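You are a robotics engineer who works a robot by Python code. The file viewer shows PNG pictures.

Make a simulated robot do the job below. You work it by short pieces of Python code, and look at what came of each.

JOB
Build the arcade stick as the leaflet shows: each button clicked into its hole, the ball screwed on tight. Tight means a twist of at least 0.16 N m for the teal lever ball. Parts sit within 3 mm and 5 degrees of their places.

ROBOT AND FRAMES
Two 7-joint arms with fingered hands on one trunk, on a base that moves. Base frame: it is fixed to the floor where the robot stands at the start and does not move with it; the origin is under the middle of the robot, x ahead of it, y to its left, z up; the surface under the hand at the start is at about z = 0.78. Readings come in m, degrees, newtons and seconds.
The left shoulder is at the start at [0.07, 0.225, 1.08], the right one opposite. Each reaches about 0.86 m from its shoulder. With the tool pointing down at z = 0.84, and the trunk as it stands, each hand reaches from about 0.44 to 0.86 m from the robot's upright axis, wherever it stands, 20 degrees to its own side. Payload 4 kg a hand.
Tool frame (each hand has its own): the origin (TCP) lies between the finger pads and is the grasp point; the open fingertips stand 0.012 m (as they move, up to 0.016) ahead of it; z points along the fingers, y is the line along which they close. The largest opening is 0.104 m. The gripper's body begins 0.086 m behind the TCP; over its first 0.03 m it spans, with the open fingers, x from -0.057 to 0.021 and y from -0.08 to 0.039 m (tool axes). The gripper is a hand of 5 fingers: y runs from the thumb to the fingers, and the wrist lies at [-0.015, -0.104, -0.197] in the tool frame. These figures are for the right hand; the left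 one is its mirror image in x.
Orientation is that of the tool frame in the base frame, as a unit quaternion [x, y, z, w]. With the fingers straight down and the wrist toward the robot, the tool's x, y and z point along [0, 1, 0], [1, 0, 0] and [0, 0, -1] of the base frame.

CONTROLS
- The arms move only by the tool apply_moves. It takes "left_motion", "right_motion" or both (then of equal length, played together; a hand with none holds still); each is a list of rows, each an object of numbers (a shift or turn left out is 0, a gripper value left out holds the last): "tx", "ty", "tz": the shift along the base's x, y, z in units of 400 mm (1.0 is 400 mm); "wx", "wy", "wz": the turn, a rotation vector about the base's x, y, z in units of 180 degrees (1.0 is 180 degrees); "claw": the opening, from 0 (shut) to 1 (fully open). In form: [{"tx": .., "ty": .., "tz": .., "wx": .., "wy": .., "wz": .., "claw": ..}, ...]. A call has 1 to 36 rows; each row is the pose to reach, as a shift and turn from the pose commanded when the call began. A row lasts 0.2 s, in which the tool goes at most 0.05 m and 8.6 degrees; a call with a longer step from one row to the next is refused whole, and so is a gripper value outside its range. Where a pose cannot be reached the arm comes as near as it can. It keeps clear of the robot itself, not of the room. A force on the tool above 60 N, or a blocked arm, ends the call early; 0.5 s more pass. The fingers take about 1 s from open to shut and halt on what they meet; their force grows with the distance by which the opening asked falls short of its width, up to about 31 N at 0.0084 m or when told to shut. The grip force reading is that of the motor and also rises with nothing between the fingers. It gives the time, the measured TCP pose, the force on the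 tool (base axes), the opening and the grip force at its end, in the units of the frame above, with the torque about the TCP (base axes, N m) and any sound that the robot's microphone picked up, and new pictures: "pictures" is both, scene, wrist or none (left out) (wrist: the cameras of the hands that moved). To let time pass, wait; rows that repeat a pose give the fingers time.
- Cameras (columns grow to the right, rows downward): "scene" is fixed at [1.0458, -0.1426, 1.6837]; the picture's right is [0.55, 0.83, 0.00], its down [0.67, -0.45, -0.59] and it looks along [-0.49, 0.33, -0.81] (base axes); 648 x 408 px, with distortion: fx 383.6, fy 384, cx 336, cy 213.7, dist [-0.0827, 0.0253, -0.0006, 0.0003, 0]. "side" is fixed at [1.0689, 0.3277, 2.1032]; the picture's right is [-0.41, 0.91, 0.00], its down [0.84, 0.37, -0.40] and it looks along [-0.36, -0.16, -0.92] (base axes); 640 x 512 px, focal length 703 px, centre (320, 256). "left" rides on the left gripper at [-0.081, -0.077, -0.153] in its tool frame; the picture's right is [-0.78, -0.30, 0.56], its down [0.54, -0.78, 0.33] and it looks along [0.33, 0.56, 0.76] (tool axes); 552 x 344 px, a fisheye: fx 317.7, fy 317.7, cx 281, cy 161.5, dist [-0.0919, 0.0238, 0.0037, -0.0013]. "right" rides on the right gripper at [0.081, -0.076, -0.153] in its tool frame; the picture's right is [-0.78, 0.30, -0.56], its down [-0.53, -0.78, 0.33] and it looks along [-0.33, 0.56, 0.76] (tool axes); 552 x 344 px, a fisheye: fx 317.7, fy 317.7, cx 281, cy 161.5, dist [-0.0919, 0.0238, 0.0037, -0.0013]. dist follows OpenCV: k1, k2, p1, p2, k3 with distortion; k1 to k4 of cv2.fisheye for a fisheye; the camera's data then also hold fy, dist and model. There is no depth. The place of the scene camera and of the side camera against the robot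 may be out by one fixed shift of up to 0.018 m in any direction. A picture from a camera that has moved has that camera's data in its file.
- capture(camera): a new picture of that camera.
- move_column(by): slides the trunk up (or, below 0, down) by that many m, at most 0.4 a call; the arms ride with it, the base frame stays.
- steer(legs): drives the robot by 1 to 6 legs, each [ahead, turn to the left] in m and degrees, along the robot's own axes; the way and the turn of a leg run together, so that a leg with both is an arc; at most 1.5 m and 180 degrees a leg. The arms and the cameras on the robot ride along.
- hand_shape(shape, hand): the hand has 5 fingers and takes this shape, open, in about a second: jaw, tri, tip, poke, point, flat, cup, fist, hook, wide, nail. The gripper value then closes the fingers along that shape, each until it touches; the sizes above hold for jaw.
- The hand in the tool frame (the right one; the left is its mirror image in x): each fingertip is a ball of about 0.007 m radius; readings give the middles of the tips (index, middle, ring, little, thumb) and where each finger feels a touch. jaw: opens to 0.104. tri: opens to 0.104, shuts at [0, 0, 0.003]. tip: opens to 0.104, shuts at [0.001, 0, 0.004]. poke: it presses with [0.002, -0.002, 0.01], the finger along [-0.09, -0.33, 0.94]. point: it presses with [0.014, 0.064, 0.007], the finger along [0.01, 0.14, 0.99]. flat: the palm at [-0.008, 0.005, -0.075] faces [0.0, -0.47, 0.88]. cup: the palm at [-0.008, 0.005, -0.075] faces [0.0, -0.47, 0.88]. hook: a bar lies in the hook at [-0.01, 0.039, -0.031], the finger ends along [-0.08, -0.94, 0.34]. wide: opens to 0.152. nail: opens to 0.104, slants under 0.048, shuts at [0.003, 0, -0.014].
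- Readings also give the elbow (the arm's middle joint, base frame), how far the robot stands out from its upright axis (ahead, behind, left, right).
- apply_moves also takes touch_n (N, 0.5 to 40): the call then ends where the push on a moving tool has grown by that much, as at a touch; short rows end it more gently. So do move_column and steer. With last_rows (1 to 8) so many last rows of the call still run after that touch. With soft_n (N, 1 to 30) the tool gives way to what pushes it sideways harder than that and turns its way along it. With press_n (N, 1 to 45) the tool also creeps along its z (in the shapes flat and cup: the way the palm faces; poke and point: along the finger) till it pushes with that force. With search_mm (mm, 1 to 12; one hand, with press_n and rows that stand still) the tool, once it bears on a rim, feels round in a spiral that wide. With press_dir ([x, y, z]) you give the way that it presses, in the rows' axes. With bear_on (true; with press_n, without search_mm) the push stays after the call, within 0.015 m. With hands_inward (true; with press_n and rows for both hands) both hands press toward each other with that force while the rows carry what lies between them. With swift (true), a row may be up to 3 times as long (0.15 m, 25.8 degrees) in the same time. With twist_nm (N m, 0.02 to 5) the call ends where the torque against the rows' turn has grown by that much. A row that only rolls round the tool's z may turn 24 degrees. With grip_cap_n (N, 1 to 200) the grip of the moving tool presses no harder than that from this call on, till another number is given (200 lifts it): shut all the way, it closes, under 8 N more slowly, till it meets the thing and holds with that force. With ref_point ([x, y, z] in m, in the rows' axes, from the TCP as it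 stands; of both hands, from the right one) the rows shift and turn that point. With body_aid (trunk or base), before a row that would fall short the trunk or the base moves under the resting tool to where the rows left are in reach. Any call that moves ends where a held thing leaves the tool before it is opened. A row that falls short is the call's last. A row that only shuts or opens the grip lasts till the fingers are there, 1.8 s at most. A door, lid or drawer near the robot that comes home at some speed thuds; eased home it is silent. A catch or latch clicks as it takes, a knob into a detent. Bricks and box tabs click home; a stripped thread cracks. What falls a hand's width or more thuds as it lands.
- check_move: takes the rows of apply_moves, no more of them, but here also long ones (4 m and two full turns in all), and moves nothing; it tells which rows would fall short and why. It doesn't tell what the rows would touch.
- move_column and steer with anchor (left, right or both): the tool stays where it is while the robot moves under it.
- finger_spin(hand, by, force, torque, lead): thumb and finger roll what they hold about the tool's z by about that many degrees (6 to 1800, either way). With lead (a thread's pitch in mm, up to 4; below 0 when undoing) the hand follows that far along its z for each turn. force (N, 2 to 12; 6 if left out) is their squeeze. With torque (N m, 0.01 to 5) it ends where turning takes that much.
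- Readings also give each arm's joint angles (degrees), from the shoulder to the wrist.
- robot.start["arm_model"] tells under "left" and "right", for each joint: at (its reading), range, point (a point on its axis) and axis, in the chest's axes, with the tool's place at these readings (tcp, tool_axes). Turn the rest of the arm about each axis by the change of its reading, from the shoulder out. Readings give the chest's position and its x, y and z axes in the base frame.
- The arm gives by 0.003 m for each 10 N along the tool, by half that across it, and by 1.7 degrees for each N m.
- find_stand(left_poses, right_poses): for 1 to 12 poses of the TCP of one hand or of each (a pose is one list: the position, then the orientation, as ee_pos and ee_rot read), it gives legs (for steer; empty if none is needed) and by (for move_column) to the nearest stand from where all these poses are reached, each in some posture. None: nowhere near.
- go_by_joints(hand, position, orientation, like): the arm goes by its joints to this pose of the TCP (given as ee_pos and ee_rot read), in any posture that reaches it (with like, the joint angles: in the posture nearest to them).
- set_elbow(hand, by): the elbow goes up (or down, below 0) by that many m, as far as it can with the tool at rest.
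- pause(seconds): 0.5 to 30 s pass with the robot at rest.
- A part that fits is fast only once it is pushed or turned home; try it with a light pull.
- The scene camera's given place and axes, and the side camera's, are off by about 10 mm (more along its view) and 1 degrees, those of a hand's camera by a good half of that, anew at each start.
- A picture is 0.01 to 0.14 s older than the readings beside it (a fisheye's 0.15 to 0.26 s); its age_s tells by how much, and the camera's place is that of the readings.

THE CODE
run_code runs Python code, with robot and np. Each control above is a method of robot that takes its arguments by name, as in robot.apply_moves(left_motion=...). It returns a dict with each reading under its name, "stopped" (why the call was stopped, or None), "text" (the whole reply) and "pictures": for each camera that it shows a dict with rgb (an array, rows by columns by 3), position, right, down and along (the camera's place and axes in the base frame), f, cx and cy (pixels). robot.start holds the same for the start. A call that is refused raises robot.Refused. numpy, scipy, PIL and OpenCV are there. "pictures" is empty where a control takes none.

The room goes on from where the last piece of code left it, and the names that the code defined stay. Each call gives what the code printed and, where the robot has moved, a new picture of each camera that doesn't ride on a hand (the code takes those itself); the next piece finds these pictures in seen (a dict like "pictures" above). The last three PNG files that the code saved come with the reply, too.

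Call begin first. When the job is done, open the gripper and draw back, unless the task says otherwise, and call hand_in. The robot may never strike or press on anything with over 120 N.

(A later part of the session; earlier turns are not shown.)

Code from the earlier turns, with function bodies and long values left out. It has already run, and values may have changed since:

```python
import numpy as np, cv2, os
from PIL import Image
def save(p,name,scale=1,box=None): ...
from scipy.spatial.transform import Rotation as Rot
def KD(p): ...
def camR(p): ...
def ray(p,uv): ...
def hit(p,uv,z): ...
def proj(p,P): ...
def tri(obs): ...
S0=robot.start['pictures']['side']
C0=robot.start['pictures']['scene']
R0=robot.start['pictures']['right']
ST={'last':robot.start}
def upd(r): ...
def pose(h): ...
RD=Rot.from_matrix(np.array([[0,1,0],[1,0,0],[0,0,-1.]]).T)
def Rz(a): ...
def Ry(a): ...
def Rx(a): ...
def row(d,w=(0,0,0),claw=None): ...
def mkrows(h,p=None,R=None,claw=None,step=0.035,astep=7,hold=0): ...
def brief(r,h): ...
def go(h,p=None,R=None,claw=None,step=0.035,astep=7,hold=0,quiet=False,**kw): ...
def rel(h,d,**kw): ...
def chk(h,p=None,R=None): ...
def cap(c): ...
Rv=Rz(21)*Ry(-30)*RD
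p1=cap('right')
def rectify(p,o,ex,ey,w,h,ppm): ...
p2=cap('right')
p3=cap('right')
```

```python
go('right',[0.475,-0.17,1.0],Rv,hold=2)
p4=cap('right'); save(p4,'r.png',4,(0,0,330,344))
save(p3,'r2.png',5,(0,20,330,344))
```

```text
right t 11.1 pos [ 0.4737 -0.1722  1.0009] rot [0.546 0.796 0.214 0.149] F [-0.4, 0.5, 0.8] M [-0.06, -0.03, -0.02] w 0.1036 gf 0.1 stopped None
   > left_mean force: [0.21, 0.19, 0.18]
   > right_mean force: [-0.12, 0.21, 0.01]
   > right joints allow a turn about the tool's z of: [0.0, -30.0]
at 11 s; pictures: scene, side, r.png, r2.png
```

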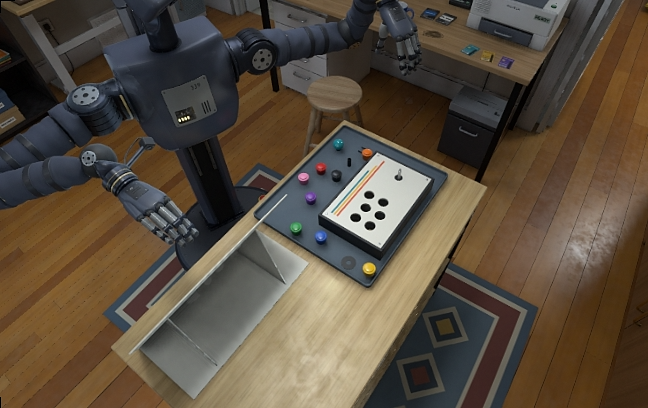

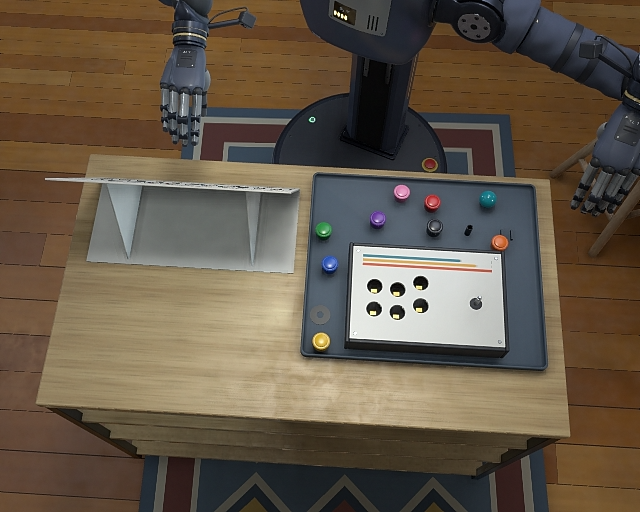

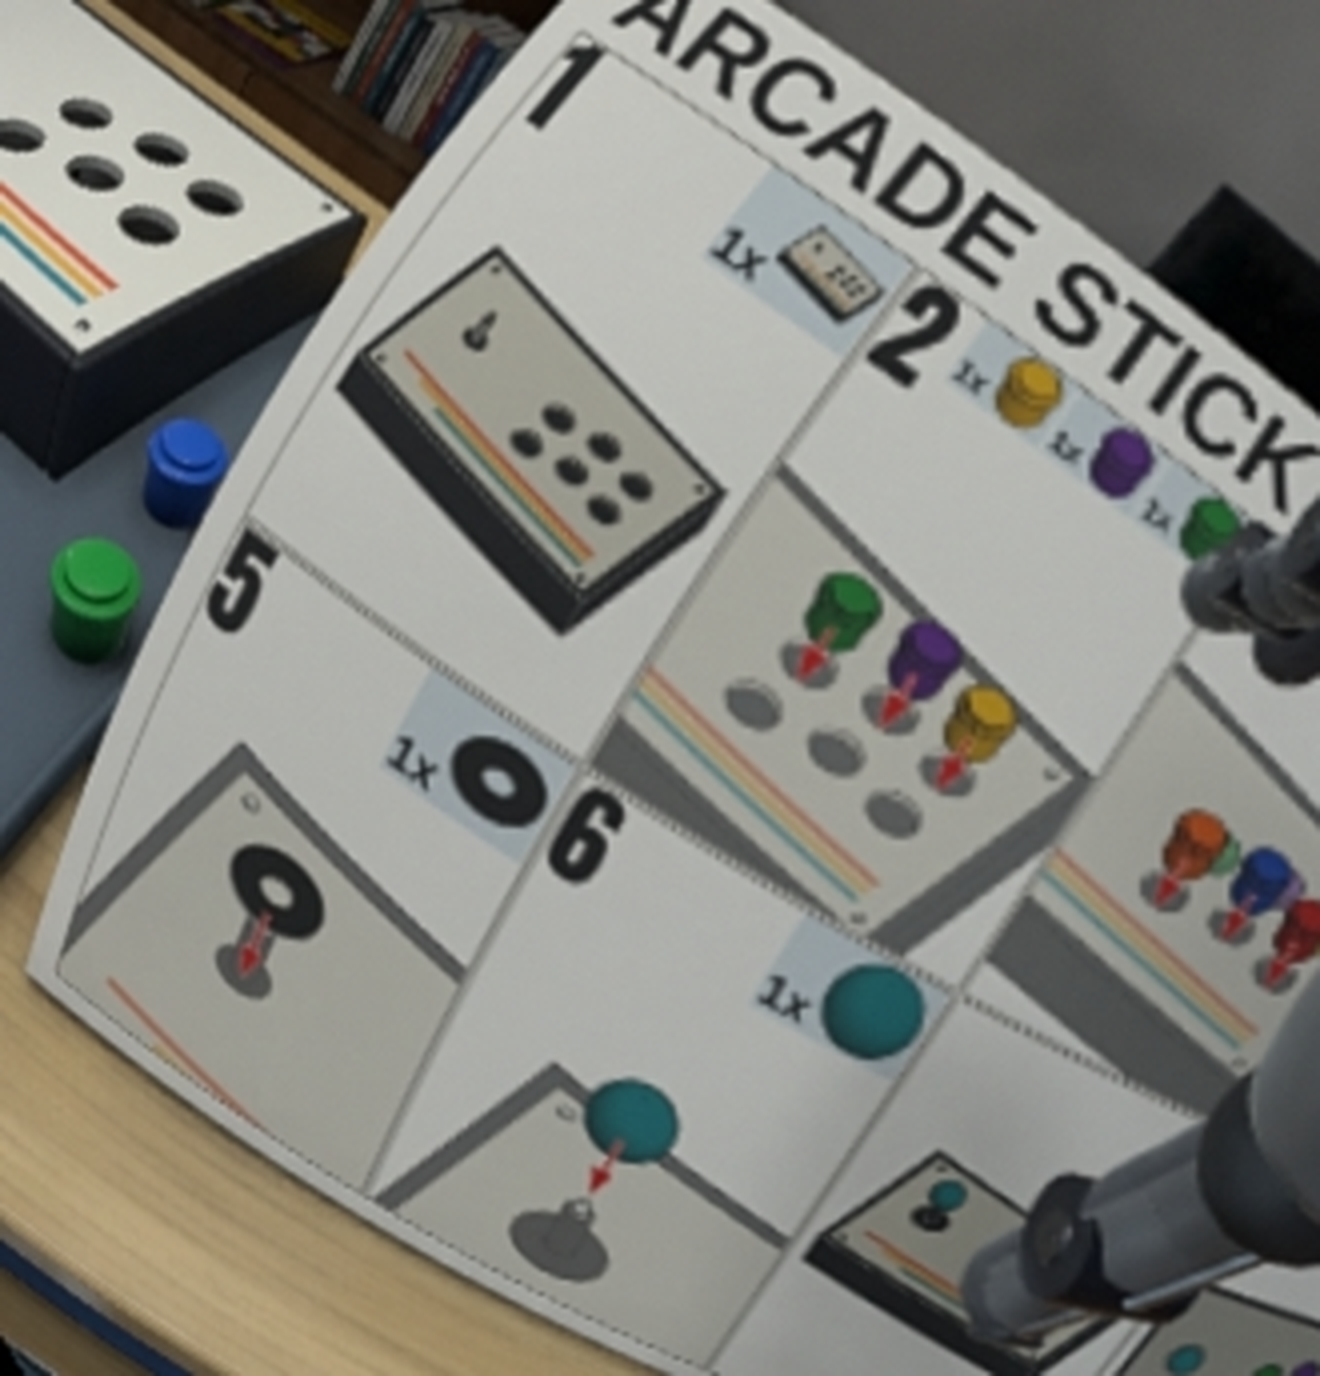

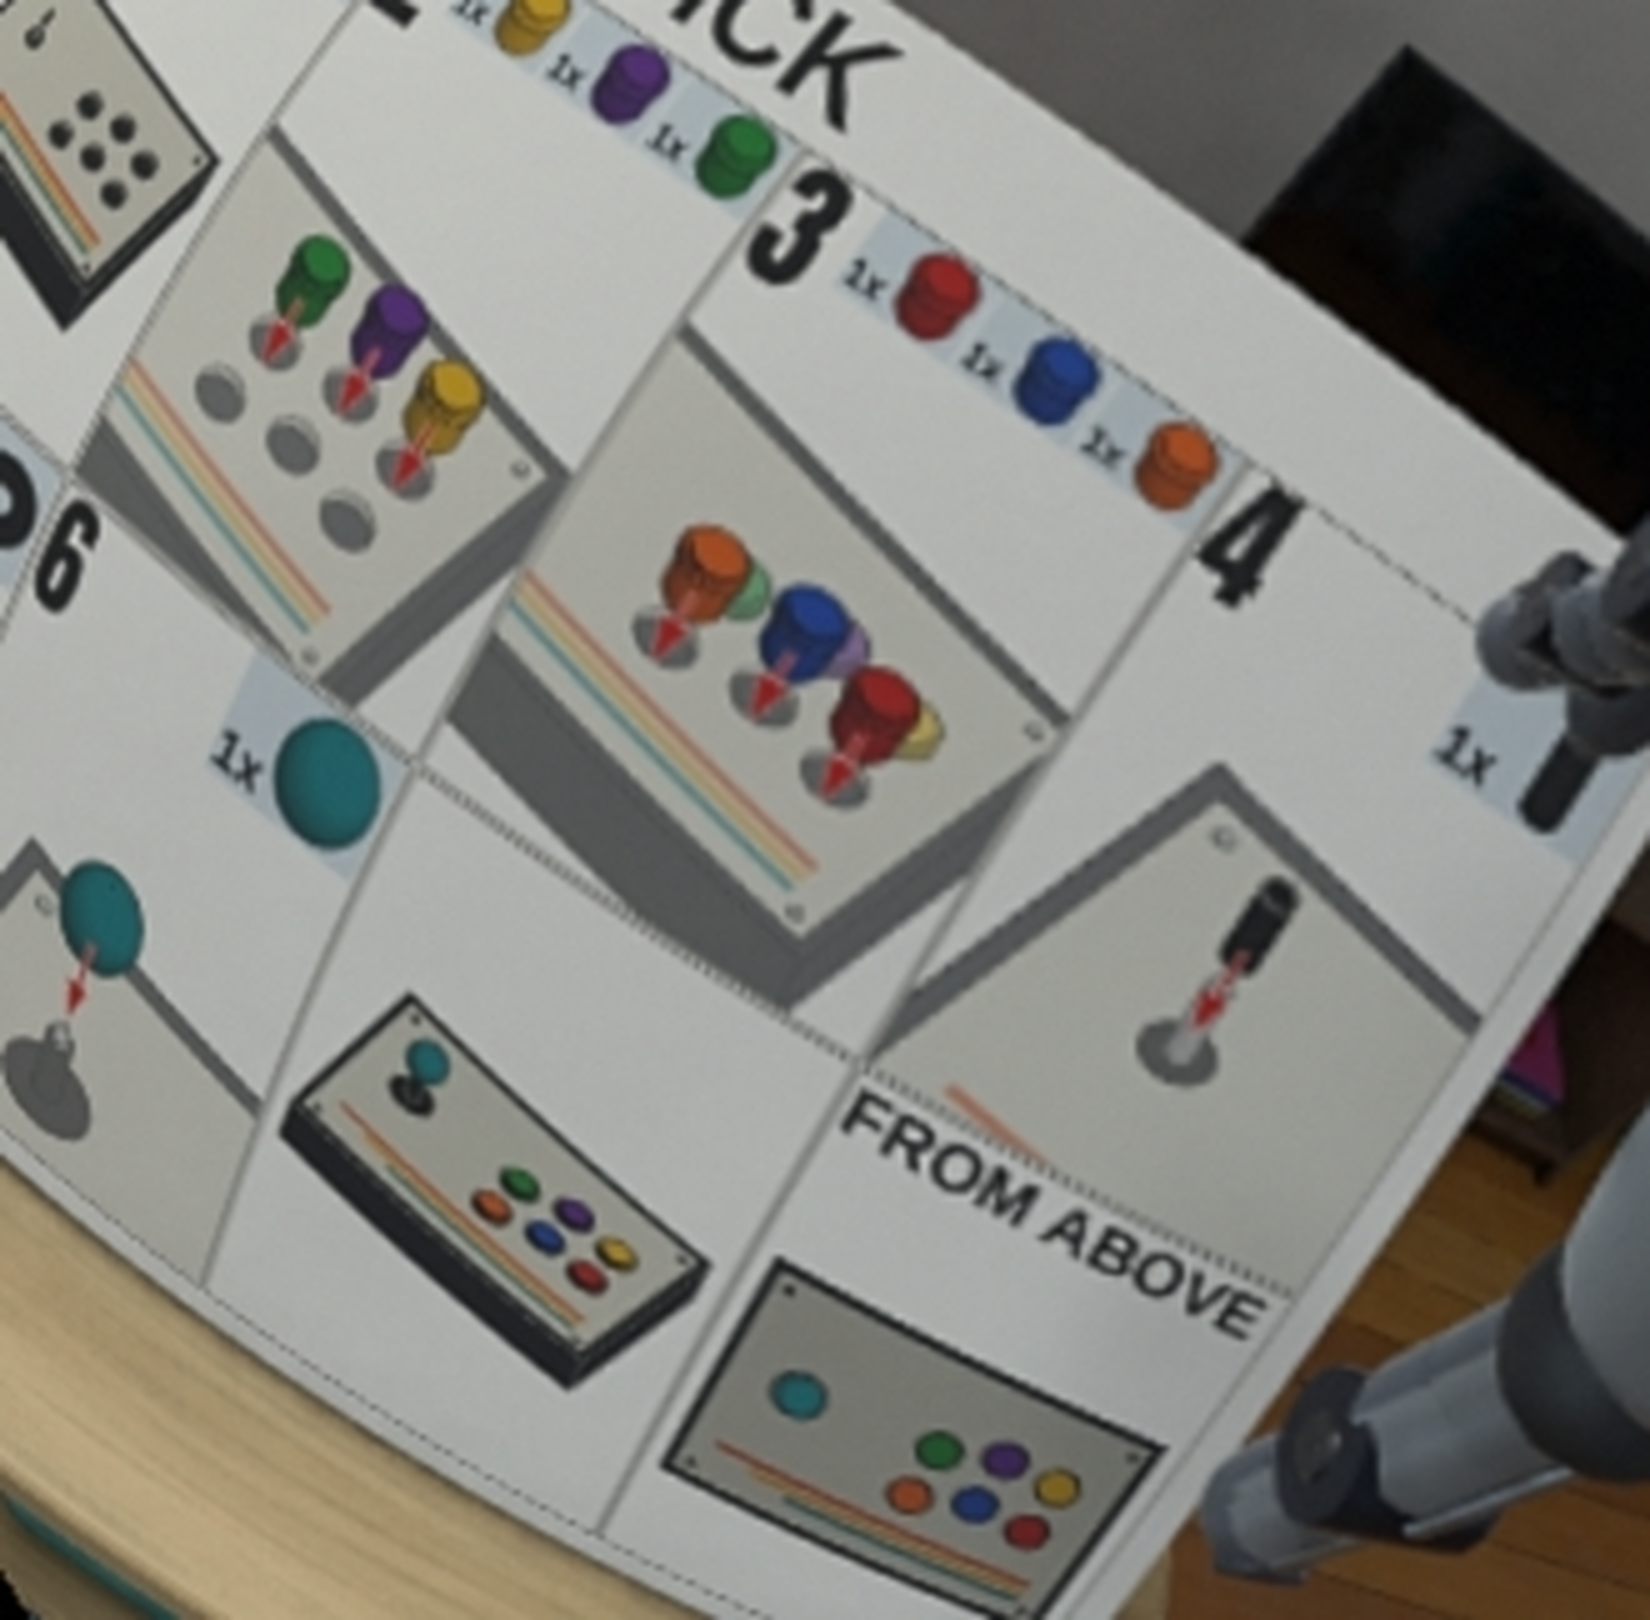

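```python
go('right',[0.44,-0.26,1.14],Rv)
chk('left',[0.52,0.40,1.0],RD)
go('left',[0.52,0.40,1.0],RD,hold=2)
V=[]
def snap(h='left',store=True):
    r=upd(robot.pause(seconds=0.5))
    p=cap(h); p['tcp'],p['R']=pose(h); p['tips']=np.array(r[h+'_fingertips']); p['hand']=h
    if store: V.append(p)
    return p
p=snap(); save(p,'l.png',2.5)
print(ST['last']['text'])
print(p['R'].inv().apply(p['position']-p['tcp']), p['R'].inv().as_matrix()@camR(p))
```

```text
right t 12.6 pos [ 0.44   -0.2577  1.1397] rot [0.547 0.797 0.213 0.145] F [0.7, 0.5, 0.0] M [-0.03, 0.01, 0.03] w 0.1036 gf 0.0 stopped None
   > right joints allow a turn about the tool's z of: [330.0, -10.0]
every row is in reach
left fingertips at the last pose, as now bent (base frame): [[0.577, 0.394, 0.993], [0.578, 0.411, 0.992], [0.579, 0.428, 0.996], [0.576, 0.443, 1.015], [0.46, 0.4, 0.993]]
left t 15.7 pos [0.5194 0.4006 0.9959] rot [0.707 0.707 0.    0.   ] F [0.7, 0.1, 0.9] M [-0.02, 0.02, 0.05] w 0.1037 gf 0.0 stopped None
   > left_mean force: [0.21, -0.11, 0.12]
   > right_mean force: [0.09, 0.0, 0.32]
   > left joints allow a turn about the tool's z of: [150.0, -160.0]
time: 16.2
left_ee_pos: [0.5194, 0.4006, 0.9957]
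left_ee_rot: [0.707, 0.707, -0.001, 0.0]
left_wrist_force: [0.7, 0.0, 0.0]
left_mean force: [-0.04, 0.09, -0.43]
left_moment: [0.0, 0.0, 0.02]
left_width: 0.1037
left_grip_force: 0.0
left_shape: jaw
left_fingertips: [[-0.0045, 0.0577, 0.0024], [0.0108, 0.0592, 0.0033], [0.0279, 0.0602, 0.0006], [0.0421, 0.0578, -0.0192], [0.0008, -0.0591, 0.0022]]
left_joint angles: [-24.3, 106.9, 32.7, 108.1, 88.8, -59.4, 31.3]
left_elbow: [0.1283, 0.5362, 1.1733]
right_ee_pos: [0.4404, -0.2584, 1.1394]
right_ee_rot: [0.548, 0.796, 0.214, 0.145]
right_wrist_force: [0.6, -0.7, -0.6]
right_mean force: [0.2, 0.08, -0.13]
right_moment: [-0.02, 0.02, 0.0]
right_width: 0.1036
right_grip_force: 0.1
right_shape: jaw
right_fingertips: [[0.006, 0.0585, 0.0029], [-0.0106, 0.059, 0.0036], [-0.0275, 0.0587, -0.0002], [-0.0428, 0.0568, -0.019], [0.0005, -0.0594, 0.0025]]
right_joint angles: [94.6, 85.8, -52.6, 133.9, -95.0, 62.0, -144.5]
right_elbow: [0.1085, -0.5513, 1.0944]
trunk travel left (down, up): [-0.575, 0.365]
robot x, y, heading: [0.0009, -0.0018, 0.2]
stands out: [0.595, 0.27, 0.611, 0.623]
chest position: [-0.0, -0.0004, 1.0867]
chest axes: [[1.0, 0.0, -0.0001], [0.0, 1.0, 0.0], [0.0001, 0.0, 1.0]]
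[-0.0801 -0.0779 -0.1526] [[-0.7755  0.5353  0.3348]
 [-0.2957 -0.7765  0.5564]
 [ 0.5578  0.3323  0.7604]]
at 16 s; pictures: scene, side, l.png
```

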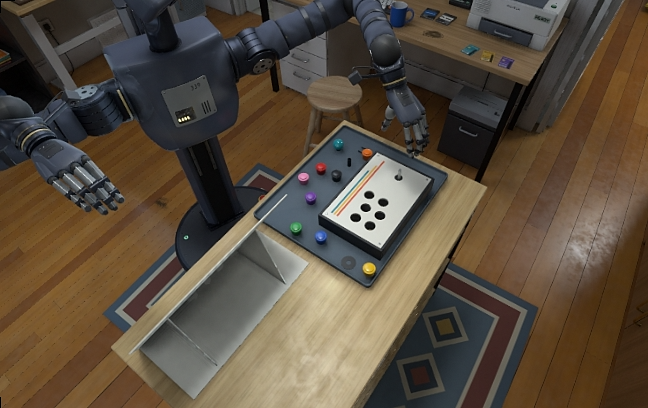

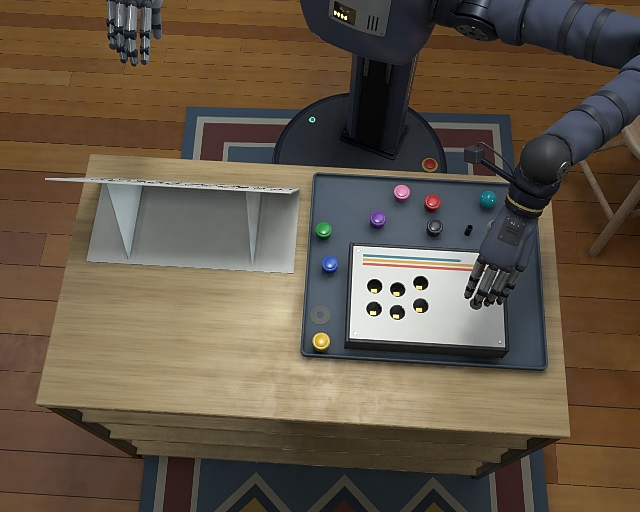

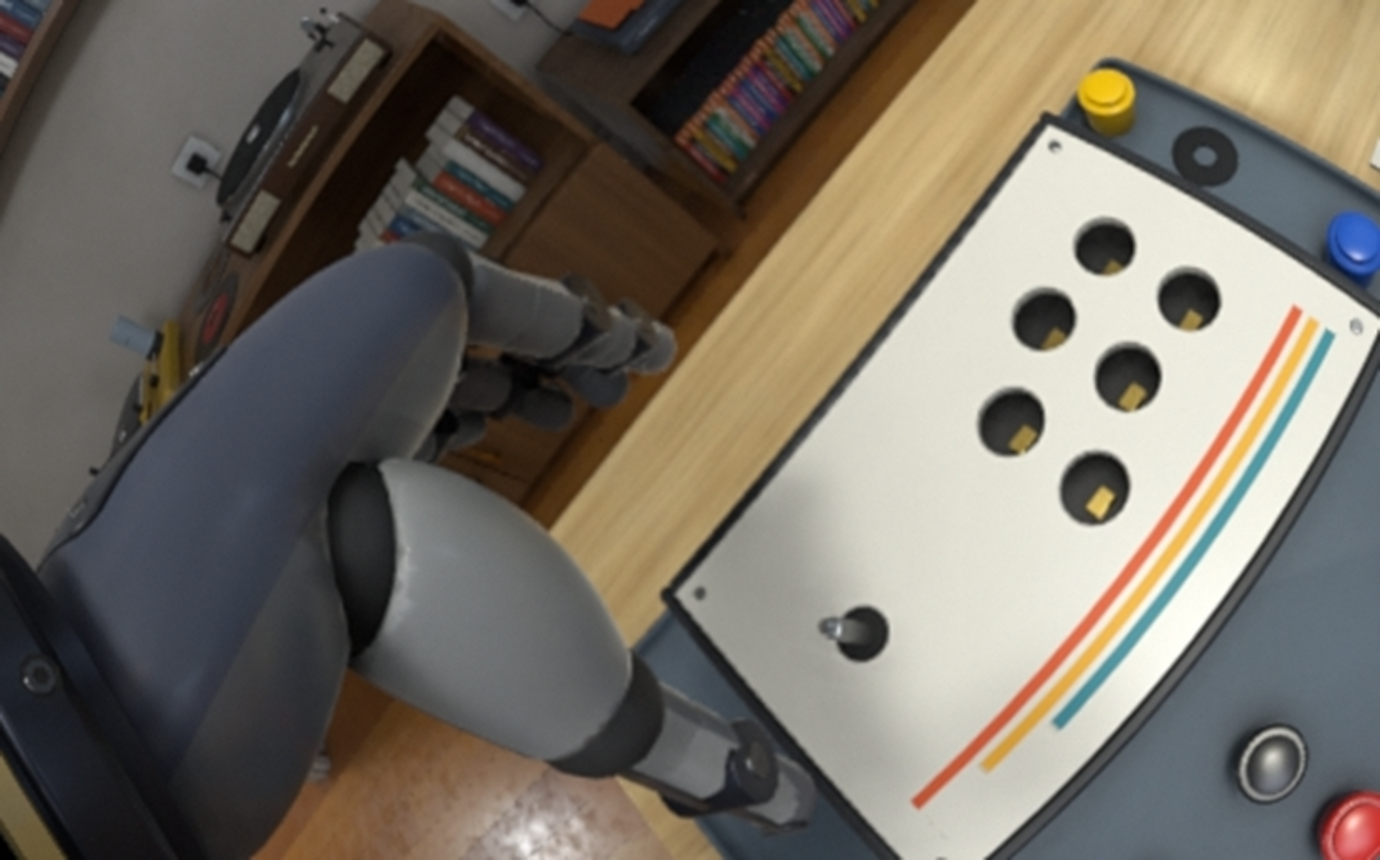

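```python
def look_pose(target,yaw,pitch=0,roll=0,dist=0.25,px=(420,170)):
    # tool pose whose left camera sees target at pixel px from dist
    R=Rz(yaw)*Ry(pitch)*Rx(roll)*RD
    pc=dict(V[0]); Rc=V[0]['R'].inv().as_matrix()@camR(V[0])
    pc.update(right=Rc[:,0],down=Rc[:,1],along=Rc[:,2])
    d=ray(pc,px)[0]
    off=np.array([-0.081,-0.077,-0.153])+d*dist
    return np.array(target)-R.apply(off),R
Hc=np.array([0.605,0.265,0.84])
plan=[(0,0,0,0.26,(400,170)),(-30,0,0,0.26,(420,200)),(-60,0,0,0.26,(400,150)),(-30,-20,0,0.27,(400,170)),(0,-20,0,0.27,(430,200)),(30,-15,0,0.28,(400,130)),(30,0,0,0.27,(440,220)),(10,12,0,0.27,(400,100)),(0,0,-20,0.27,(400,170)),(-20,0,15,0.27,(380,200))]
for y,pi_,ro,d,px in plan:
    t,R=look_pose(Hc,y,pi_,ro,d,px); print(y,pi_,ro,t, t+R.apply([-0.081,-0.077,-0.153]))
```

```text
0 0 0 [0.5815 0.3362 0.9266] [0.5045 0.2552 1.0796]
-30 0 0 [0.6457 0.3261 0.9366] [0.5385 0.2945 1.0896]
-60 0 0 [0.6561 0.3361 0.9211] [0.5475 0.3623 1.0741]
-30 -20 0 [0.5897 0.3556 0.9207] [0.4413 0.3477 1.0381]
0 -20 0 [0.5742 0.3456 0.9433] [0.4495 0.2646 1.0607]
30 -15 0 [0.4914 0.3027 0.9143] [0.4332 0.1756 1.0422]
30 0 0 [0.5869 0.347  0.952 ] [0.5607 0.2384 1.105 ]
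10 12 0 [0.5342 0.3578 0.9252] [0.5054 0.2704 1.0909]
0 0 -20 [0.5776 0.3643 0.9058] [0.5006 0.3405 1.0773]
-20 0 15 [0.5965 0.2853 0.9458] [0.4839 0.2009 1.0726]
at 16 s; pictures: none, as the robot has not moved
```

```python
def montage(ps,name,cols=3,scale=1):
    ims=[p['rgb'] if isinstance(p,dict) else p for p in ps]
    h=max(i.shape[0] for i in ims);w=max(i.shape[1] for i in ims); rows=(len(ims)+cols-1)//cols
    M=np.zeros((rows*h,cols*w,3),np.uint8)
    for i,im in enumerate(ims): M[i//cols*h:i//cols*h+im.shape[0],i%cols*w:i%cols*w+im.shape[1]]=im
    Image.fromarray(M).resize((int(cols*w*scale),int(rows*h*scale)),Image.LANCZOS).save(name)
for y,pi_,ro,d,px in plan:
    t,R=look_pose(Hc,y,pi_,ro,d,px); t[2]=max(t[2],0.945)
    c=robot.check_move(left_motion=mkrows('left',t,R))
    if 'every row is in reach' not in c['text']: print('skip',y,pi_,ro,c['text'][:200]); continue
    r=go('left',t,R,quiet=True,hold=1)
    p=snap()
    print(r['stopped'],p['tcp']-t,np.degrees((p['R']*R.inv()).as_rotvec()),p['R'].inv().apply(p['position']-p['tcp']),ST['last']['left_joint angles'])
montage(V,'m.png')
```

```text
None [-0.0001  0.0007  0.0002] [-0.081  0.081  0.   ] [-0.0817 -0.076  -0.1527] [-41.9, 123.9, 35.7, 102.9, 85.8, -44.7, 45.4]
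None [-0.001  -0.0008 -0.0004] [-0.1832 -0.3706 -0.0978] [-0.0814 -0.076  -0.1535] [-58.6, 129.3, 49.2, 78.2, 122.6, -43.4, -16.8]
None [ 0.0008 -0.      0.0006] [ 0.3104 -0.2728  0.2689] [-0.0811 -0.0776 -0.1527] [-66.6, 137.2, 51.4, 54.5, 150.1, -63.8, -65.8]
None [-0.0003 -0.0013 -0.0001] [ 0.0344  0.072  -0.3093] [-0.0813 -0.0777 -0.152 ] [-41.3, 109.7, 31.0, 99.1, 128.8, -21.7, -30.3]
None [ 0.0004  0.0015 -0.0004] [-0.0376  0.0497 -0.2534] [-0.0816 -0.0762 -0.153 ] [-39.5, 109.3, 33.3, 117.6, 46.1, -39.6, 69.4]
None [-0.0008  0.0004 -0.0001] [ 0.268  -0.1672  0.3719] [-0.0817 -0.0779 -0.1526] [-42.1, 123.7, 40.8, 134.9, 50.7, -81.3, 110.1]
None [ 0.0005 -0.0003  0.0008] [-0.1565 -0.0419 -0.1006] [-0.0817 -0.077  -0.153 ] [-47.5, 128.0, 44.3, 102.4, 74.9, -65.1, 80.2]
None [ 0.0001 -0.0008  0.0001] [-0.1082  0.0511 -0.1173] [-0.0821 -0.0773 -0.1529] [-45.1, 118.4, 45.5, 102.7, 90.4, -64.8, 47.1]
None [-0.0001  0.0002 -0.0006] [-0.124  -0.0517  0.1737] [-0.0801 -0.078  -0.1532] [-51.1, 109.4, 48.0, 95.3, 106.2, -43.2, 24.4]
None [-0.0011  0.001  -0.0005] [0.039  0.1341 0.2202] [-0.0805 -0.0765 -0.1518] [-47.7, 130.7, 42.9, 104.4, 79.0, -45.8, 33.9]
at 37 s; pictures: scene, side, m.png
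```

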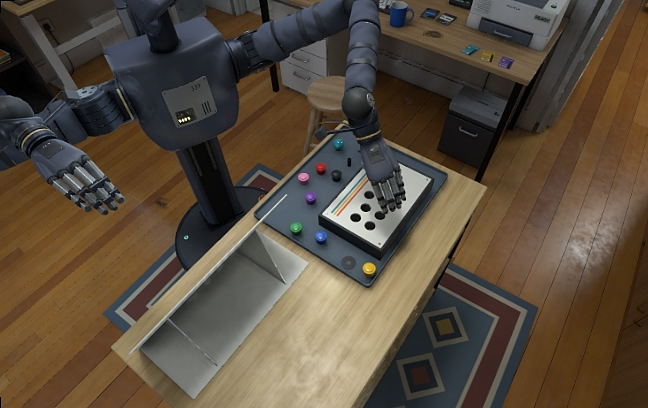

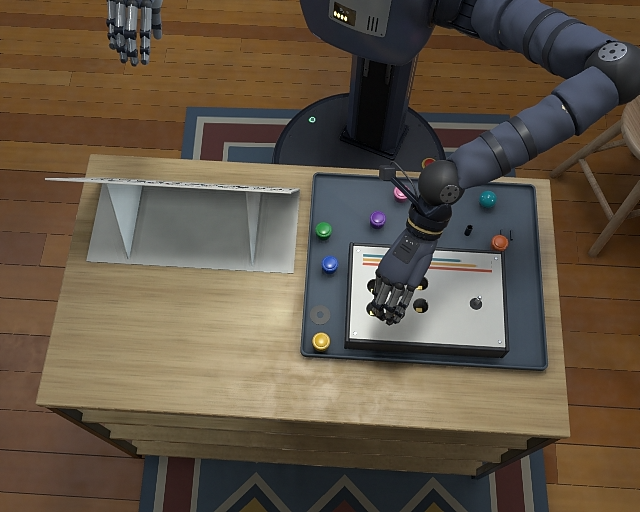

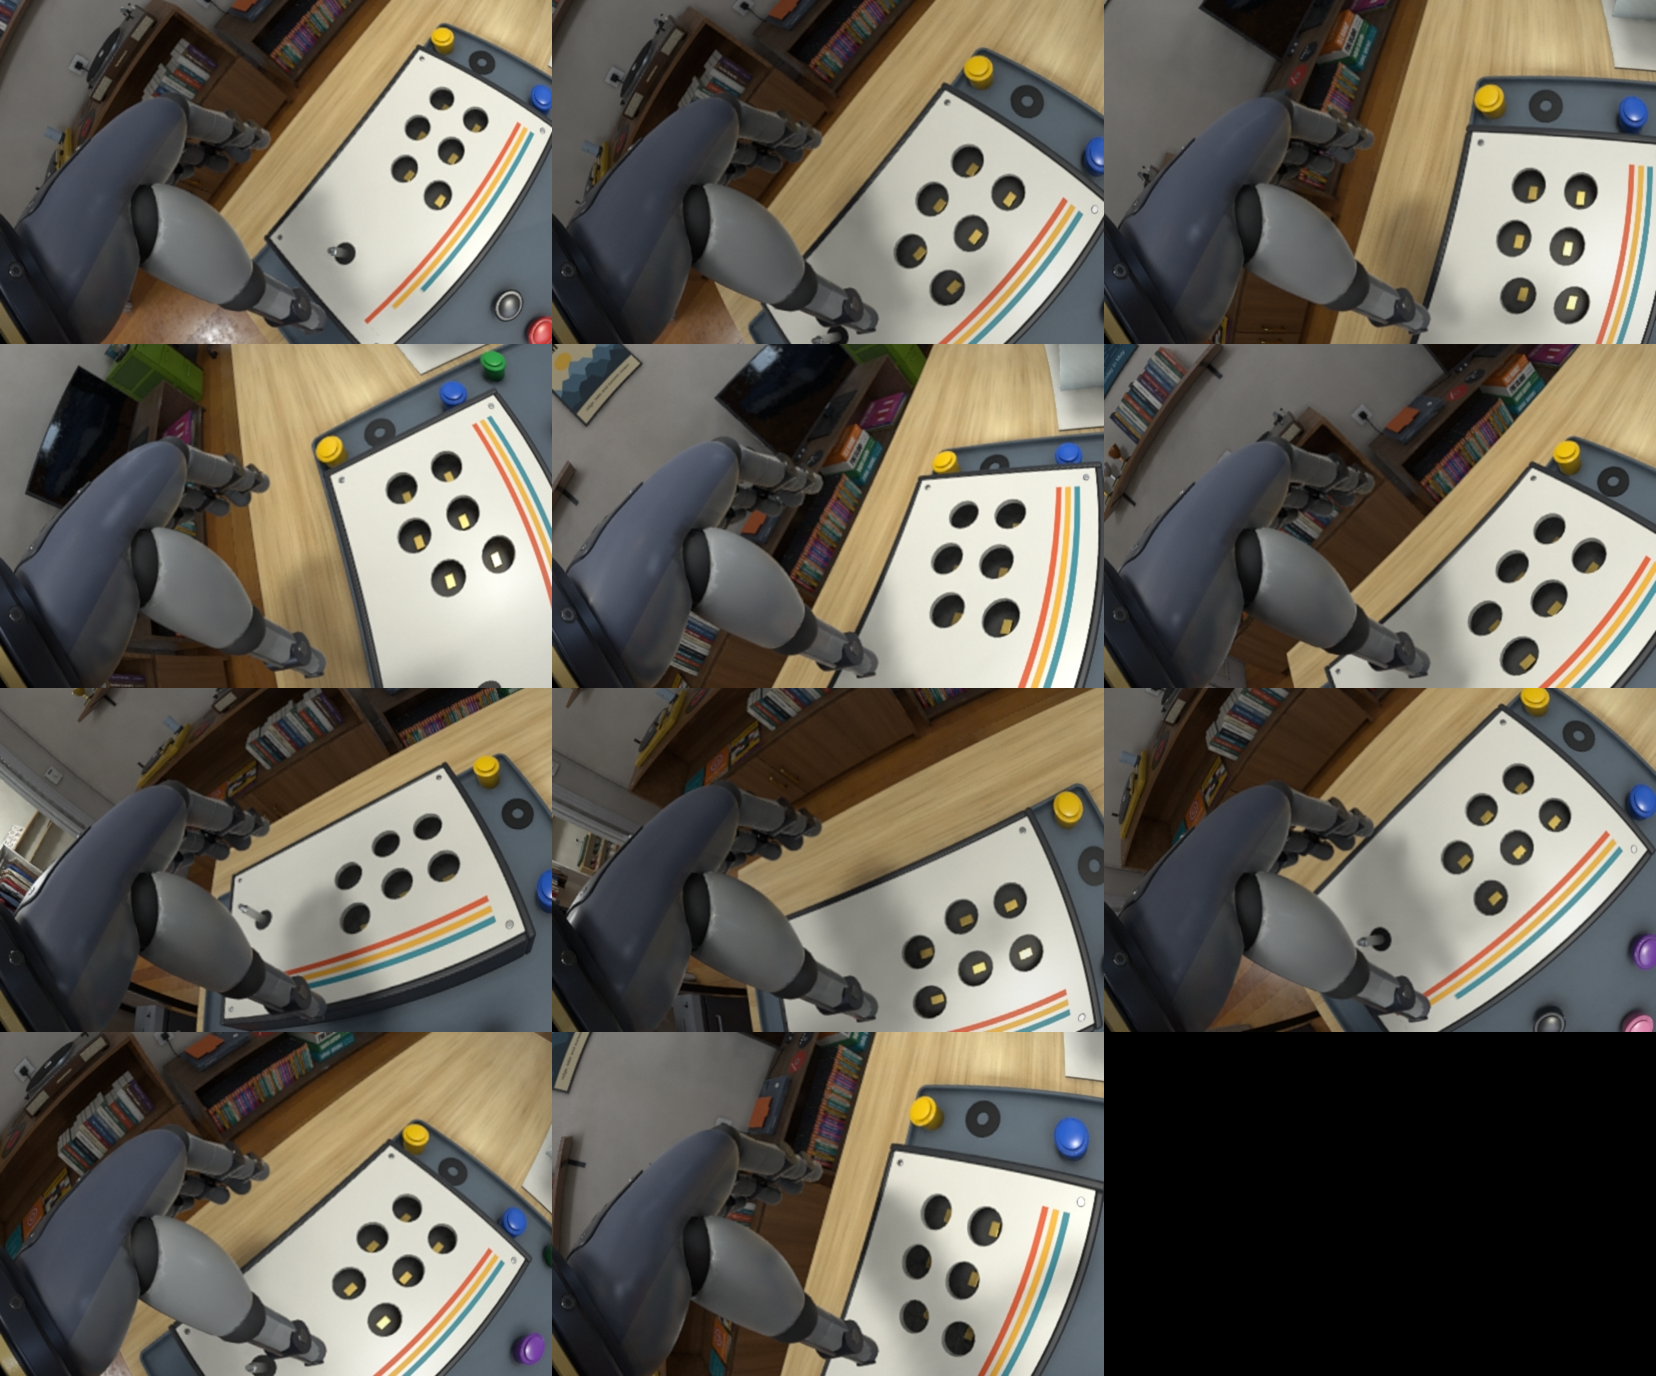

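```python
from scipy.optimize import least_squares
from scipy.ndimage import map_coordinates, gaussian_filter
import pickle
# order: far-left(green), far-mid(purple), far-right(yellow), near-left(orange), near-mid(blue), near-right(red)
HN=['green','purple','yellow','orange','blue','red']
uv0=np.array([(1011,422),(1044,319),(1105,246),(1095,488),(1128,377),(1189,299)])/2.5
uv6=np.array([(348,187),(385,155),(427,138),(355,230),(397,196),(443,178)])
H0=np.array([tri([(V[0],a),(V[6],b)])[0] for a,b in zip(uv0,uv6)]); print(H0)
def blobs(p):
    g=cv2.cvtColor(p['rgb'],cv2.COLOR_RGB2GRAY)
    bg=cv2.morphologyEx(g,cv2.MORPH_CLOSE,cv2.getStructuringElement(cv2.MORPH_ELLIPSE,(51,51)))
    m=((g<0.7*bg)&(bg>110)).astype(np.uint8)
    cs,_=cv2.findContours(m,cv2.RETR_LIST,cv2.CHAIN_APPROX_NONE)
    out=[]
    for c in cs:
        if len(c)<30: continue
        a=cv2.contourArea(c); e=cv2.fitEllipse(c)
        if 250<a<2500 and abs(a/(np.pi*e[1][0]*e[1][1]/4)-1)<0.05: out.append(e)
    return out
def rim(p,e,lev=0.75,n=48):
    g=p['rgb'].astype(float)[...,2]*0.5+p['rgb'].astype(float)[...,1]*0.5
    (cx,cy),(a,b),an=e; an=np.radians(an); pts=[]
    for t in np.linspace(0,2*np.pi,n,endpoint=False):
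        v=np.array([a/2*np.cos(t),b/2*np.sin(t)]); v=np.array([[np.cos(an),-np.sin(an)],[np.sin(an),np.cos(an)]])@v
        L=np.linalg.norm(v); u=v/L; s=np.arange(L+4.5,L-4,-0.1)
        prof=map_coordinates(g,[cy+u[1]*s,cx+u[0]*s],order=1)
        out=prof[:8].mean(); k=np.argmax(prof<lev*out)
        if k>0: pts.append([cx+u[0]*s[k],cy+u[1]*s[k]])
    return np.array(pts)
OBS=[]
for i,p in enumerate(V):
    es=blobs(p); pr=proj(p,H0)
    for j in range(6):
        d=[np.hypot(*(np.array(e[0])-pr[j])) for e in es]
        k=int(np.argmin(d))
        if d[k]<16: OBS.append((i,j,rim(p,es[k],0.8)))
print(len(OBS))
def corr(p,x):
    q=dict(p); Rc=camR(p); R2=Rc@Rot.from_rotvec(x[3:6]).as_matrix()
    q['position']=np.array(p['position'])+Rc@x[:3]; q['right'],q['down'],q['along']=R2[:,0],R2[:,1],R2[:,2]
    return q
def res(x,per=False):
    out=[]
    for i,j,pts in OBS:
        q=corr(V[i],x[:6]); P=hit(q,pts,x[6]); c=x[8+2*j:10+2*j]
        out.append((np.linalg.norm(P[:,:2]-c,axis=1)-x[7])*1000)
    return out if per else np.concatenate(out)
x0=np.r_[np.zeros(6),H0[:,2].mean(),0.012,H0[:,:2].ravel()]
s=least_squares(res,x0,loss='soft_l1',f_scale=0.3,x_scale=0.001)
print(s.x[:3]*1000,np.degrees(s.x[3:6]),s.x[6:8],s.x[8:].reshape(6,2),np.std(res(s.x)))
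XL=s.x[:6].copy(); HOLES=s.x[8:].reshape(6,2).copy(); ZP=s.x[6]
def circfit(P):
    A=np.c_[2*P[:,:2],np.ones(len(P))]; b=(P[:,:2]**2).sum(1); c=np.linalg.lstsq(A,b,rcond=None)[0]
    return c[:2],np.sqrt(c[2]+c[0]**2+c[1]**2)
for i in range(len(V)):
    dd=[circfit(hit(corr(V[i],XL),pts,ZP))[0]-HOLES[j] for ii,j,pts in OBS if ii==i]
    print(i,len(dd),np.mean(dd,0)*1000,np.std(dd,0)*1000)
```

```text
[[0.5684 0.328  0.8427]
 [0.5991 0.2916 0.8435]
 [0.6113 0.2479 0.8431]
 [0.5241 0.3112 0.842 ]
 [0.5553 0.2748 0.8415]
 [0.5671 0.2315 0.8427]]
66
[ 0.5092  3.9497 12.2331] [ 0.3444  0.5207 -0.3755] [0.8388 0.0152] [[0.5702 0.3297]
 [0.6008 0.2942]
 [0.6127 0.2514]
 [0.527  0.3136]
 [0.5576 0.278 ]
 [0.5695 0.2351]] 0.542819214702718
0 6 [ 0.0365 -0.0436] [0.1598 0.1397]
1 6 [0.9687 0.1806] [0.1127 0.0554]
2 6 [-0.8617 -0.2605] [0.0808 0.1255]
3 6 [0.3053 0.1757] [0.0373 0.1442]
4 6 [-0.1009 -0.3083] [0.1055 0.137 ]
5 6 [ 0.0644 -0.2714] [0.0852 0.1314]
6 6 [-0.149   0.1154] [0.0774 0.1564]
7 6 [0.2134 0.1053] [0.1409 0.1673]
8 6 [-0.6999 -1.2395] [0.0756 0.0459]
9 6 [-0.4787  1.0894] [0.0989 0.1171]
10 6 [0.1168 0.3617] [0.1534 0.2853]
at 37 s; pictures: none, as the robot has not moved
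```

```python
RCT=np.mean([p['R'].inv().as_matrix()@camR(p) for p in V],0); u_,_,vt_=np.linalg.svd(RCT); RCT=u_@vt_
PCT=np.mean([p['R'].inv().apply(p['position']-p['tcp']) for p in V],0); print(PCT,RCT)
def frompose(p,t,R):
    q=dict(p); M=R.as_matrix()@RCT; q['position']=t+R.apply(PCT); q['right'],q['down'],q['along']=M.T; return q
cm=[(np.array([0.5194,0.4006,0.9957]),RD)]
for y,pi_,ro,d,px in plan:
    t,R=look_pose(Hc,y,pi_,ro,d,px); t[2]=max(t[2],0.945); cm.append((t,R))
srcs={'cam':V,'tcp':[frompose(p,p['tcp'],p['R']) for p in V],'cmd':[frompose(p,*c) for p,c in zip(V,cm)]}
def BA(W,pv=False,ff=False):
    def f(x):
        out=[]
        Q=[]
        for i in range(len(W)):
            q=corr(W[i],x[:6])
            if ff: q['f']=q['fy']=317.7*(1+x[20])
            if pv: q=corr(q,x[21+6*i:27+6*i])
            Q.append(q)
        for i,j,pts in OBS:
            P=hit(Q[i],pts[::3],x[6]); c=x[8+2*j:10+2*j]
            out.append((np.linalg.norm(P[:,:2]-c,axis=1)-x[7])/0.0003)
        out.append([x[20]/0.02])
        if pv: out.append((x[21:].reshape(-1,6)/np.array([.0005]*3+[.0015]*3)).ravel())
        return np.concatenate(out)
    x0=np.r_[XL,ZP,0.015,HOLES.ravel(),0,np.zeros(6*len(W)*pv)]
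    s=least_squares(f,x0,x_scale=0.001)
    C=np.linalg.inv(s.jac.T@s.jac)
    print(s.x[:3]*1000,np.degrees(s.x[3:6]),s.x[6:10],s.x[20],'cost',s.cost,'sd',np.sqrt(np.diag(C))[[0,1,2,6,8,9]]*1000)
    return s
for k,W in srcs.items():
    print(k); BA(W); s=BA(W,True); 
    if k=='cam': print(s.x[21:].reshape(-1,6)*1000); sc=s
BA(V,True,True)
```

```text
[-0.0812 -0.0771 -0.1527] [[-0.7756  0.5351  0.3347]
 [-0.2962 -0.7768  0.5557]
 [ 0.5574  0.3319  0.761 ]]
cam
[-0.2397  4.1999 12.9404] [ 0.2998  0.7079 -0.6082] [0.8388 0.0151 0.57   0.3296] 0.0 cost 1682.9598221300857 sd [0.176  0.1662 0.1213 0.0629 0.0502 0.0509]
[ 3.0111  1.7655 11.5095] [-0.0544 -0.0722 -0.0694] [0.8389 0.0152 0.5701 0.3301] 3.110461445602633e-22 cost 80.78991337452433 sd [0.9058 0.6112 1.1792 0.903  0.4841 0.5008]
[[ 0.2702 -0.2478 -0.1576  1.0334  0.8511 -0.0501]
 [ 0.3046  0.4978 -0.0863 -0.7884  1.1357  1.3552]
 [-0.1357  0.2814  0.9156 -0.155  -1.3584  0.15  ]
 [ 0.2502 -0.0782 -0.192  -0.3281  0.7966 -0.227 ]
 [-0.3339  0.193  -0.3268 -0.3207 -0.3362  0.6649]
 [-0.2231  0.2916  0.199  -0.8569 -0.6957 -0.3009]
 [ 0.068  -0.202  -0.0441  0.496   0.5872 -0.1829]
 [-0.0889  0.014  -0.2243 -0.269  -0.0266  0.1314]
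 [-0.8324 -0.0653  0.2372 -0.0247 -2.1168 -1.4022]
 [ 0.808  -0.4997  0.5119  1.3454  1.2969 -0.0121]
 [-0.0869 -0.185  -0.8327 -0.132  -0.1339 -0.1264]]
tcp
[ 0.1646 -0.3968 13.0714] [-0.4331  0.5938 -0.1323] [0.8411 0.015  0.5699 0.3292] 0.0 cost 1519.8831108884765 sd [0.177  0.1686 0.1205 0.0626 0.0502 0.0509]
[ 3.5237  1.5394 12.8395] [-0.0752 -0.0725 -0.0824] [0.8406 0.015  0.5699 0.3293] -7.531431526274332e-22 cost 77.00908743903244 sd [0.9006 0.6095 1.1758 0.8965 0.483  0.4995]
cmd
[ 0.5484  0.9497 13.2916] [-0.2674  0.4937 -0.3968] [0.8407 0.015  0.5701 0.3292] 0.0 cost 3669.319539941025 sd [0.1766 0.1678 0.12   0.0627 0.0503 0.0507]
[ 3.5122  1.9693 13.3375] [-0.0971 -0.0572 -0.1599] [0.8401 0.015  0.57   0.3296] -3.5886468544732795e-22 cost 101.93941000523088 sd [0.9036 0.6096 1.1759 0.8989 0.4826 0.4998]
[ 2.9325  1.7449 11.137 ] [-0.064  -0.0292 -0.062 ] [0.8388 0.0151 0.5701 0.33  ] 0.0022327137475629238 cost 80.58672741345929 sd [0.9153 0.6128 1.3177 0.904  0.4844 0.5055]
at 37 s; pictures: none, as the robot has not moved
```

```python
def fuse(p):
    R1=Rot.from_matrix(camR(p)@RCT.T); t1=np.array(p['position'])-R1.apply(PCT)
    R=R1*Rot.from_rotvec(0.5*(R1.inv()*p['R']).as_rotvec()); t=(t1+p['tcp'])/2
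    return t,R
W=[frompose(p,*fuse(p)) for p in V]
s=BA(W,True); XL=s.x[:6].copy(); ZP=s.x[6]; HOLES=s.x[8:20].reshape(6,2).copy(); print(HOLES,ZP)
def cal(p):
    t,R=fuse(p); q=corr(frompose(p,t,R),XL); q['ft'],q['fR']=t,R; return q
def safe_go(h,t,R,**kw):
    c=robot.check_move(**{h+'_motion':mkrows(h,t,R)})
    if 'every row is in reach' not in c['text']: print('NOT MOVED',c['text'].split('\n')[0]); return None
    return go(h,t,R,**kw)
for tg,y,pi_,ro,d,px in [((0.36,0.36,0.80),0,0,0,0.28,(400,200)),((0.36,0.36,0.80),-40,0,0,0.28,(400,200)),((0.40,0.22,0.80),-30,0,0,0.28,(400,200)),((0.36,0.36,0.80),-60,0,0,0.28,(400,200))]:
    t,R=look_pose(tg,y,pi_,ro,d,px); t[2]=max(t[2],0.945); print(t); chk('left',t,R)
```

```text
[ 3.2703  1.6526 12.1713] [-0.0648 -0.0722 -0.0766] [0.8397 0.0151 0.57   0.3297] -3.1340794582110357e-22 cost 73.82781190557203 sd [0.9033 0.6104 1.1775 0.8997 0.4835 0.5002]
[[0.57   0.3297]
 [0.6005 0.2943]
 [0.6123 0.2519]
 [0.5271 0.3134]
 [0.5576 0.2781]
 [0.5694 0.2357]] 0.8397403065527556
[0.3501 0.417  0.945 ]
every row is in reach
left fingertips at the last pose, as now bent (base frame): [[0.409, 0.41, 0.942], [0.41, 0.427, 0.941], [0.411, 0.444, 0.945], [0.408, 0.459, 0.964], [0.292, 0.416, 0.943]]
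[0.3891 0.41   0.945 ]
every row is in reach
left fingertips at the last pose, as now bent (base frame): [[0.431, 0.367, 0.942], [0.443, 0.38, 0.941], [0.454, 0.392, 0.945], [0.462, 0.405, 0.964], [0.345, 0.447, 0.943]]
[0.4199 0.2743 0.945 ]
every row is in reach
left fingertips at the last pose, as now bent (base frame): [[0.468, 0.239, 0.942], [0.478, 0.253, 0.941], [0.487, 0.268, 0.945], [0.492, 0.282, 0.964], [0.37, 0.303, 0.943]]
[0.4044 0.3971 0.945 ]
every row is in reach
left fingertips at the last pose, as now bent (base frame): [[0.429, 0.343, 0.942], [0.445, 0.351, 0.941], [0.46, 0.358, 0.945], [0.471, 0.368, 0.964], [0.376, 0.447, 0.943]]
at 37 s; pictures: scene, side
```

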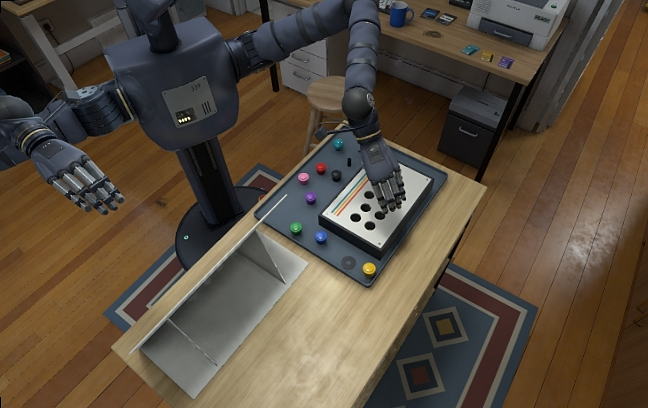

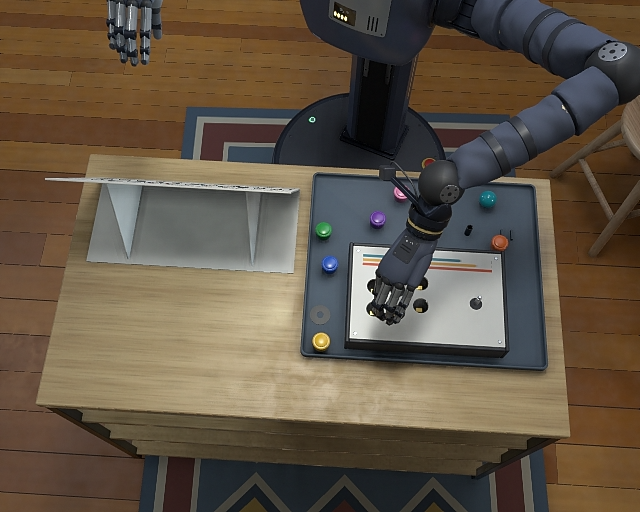

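```python
for t,R in [((0.42,0.274,0.945),Rz(-30)*RD),((0.389,0.41,0.945),Rz(-40)*RD),((0.36,0.44,0.92),Rz(0)*RD)]:
    safe_go('left',t,R,quiet=True,hold=1); p=snap()
for i in range(3): save(V[11+i],f'v{i}.png',3.5,(200,0,552,344))
```

```text
at 43 s; pictures: scene, side, v0.png, v1.png, v2.png
```

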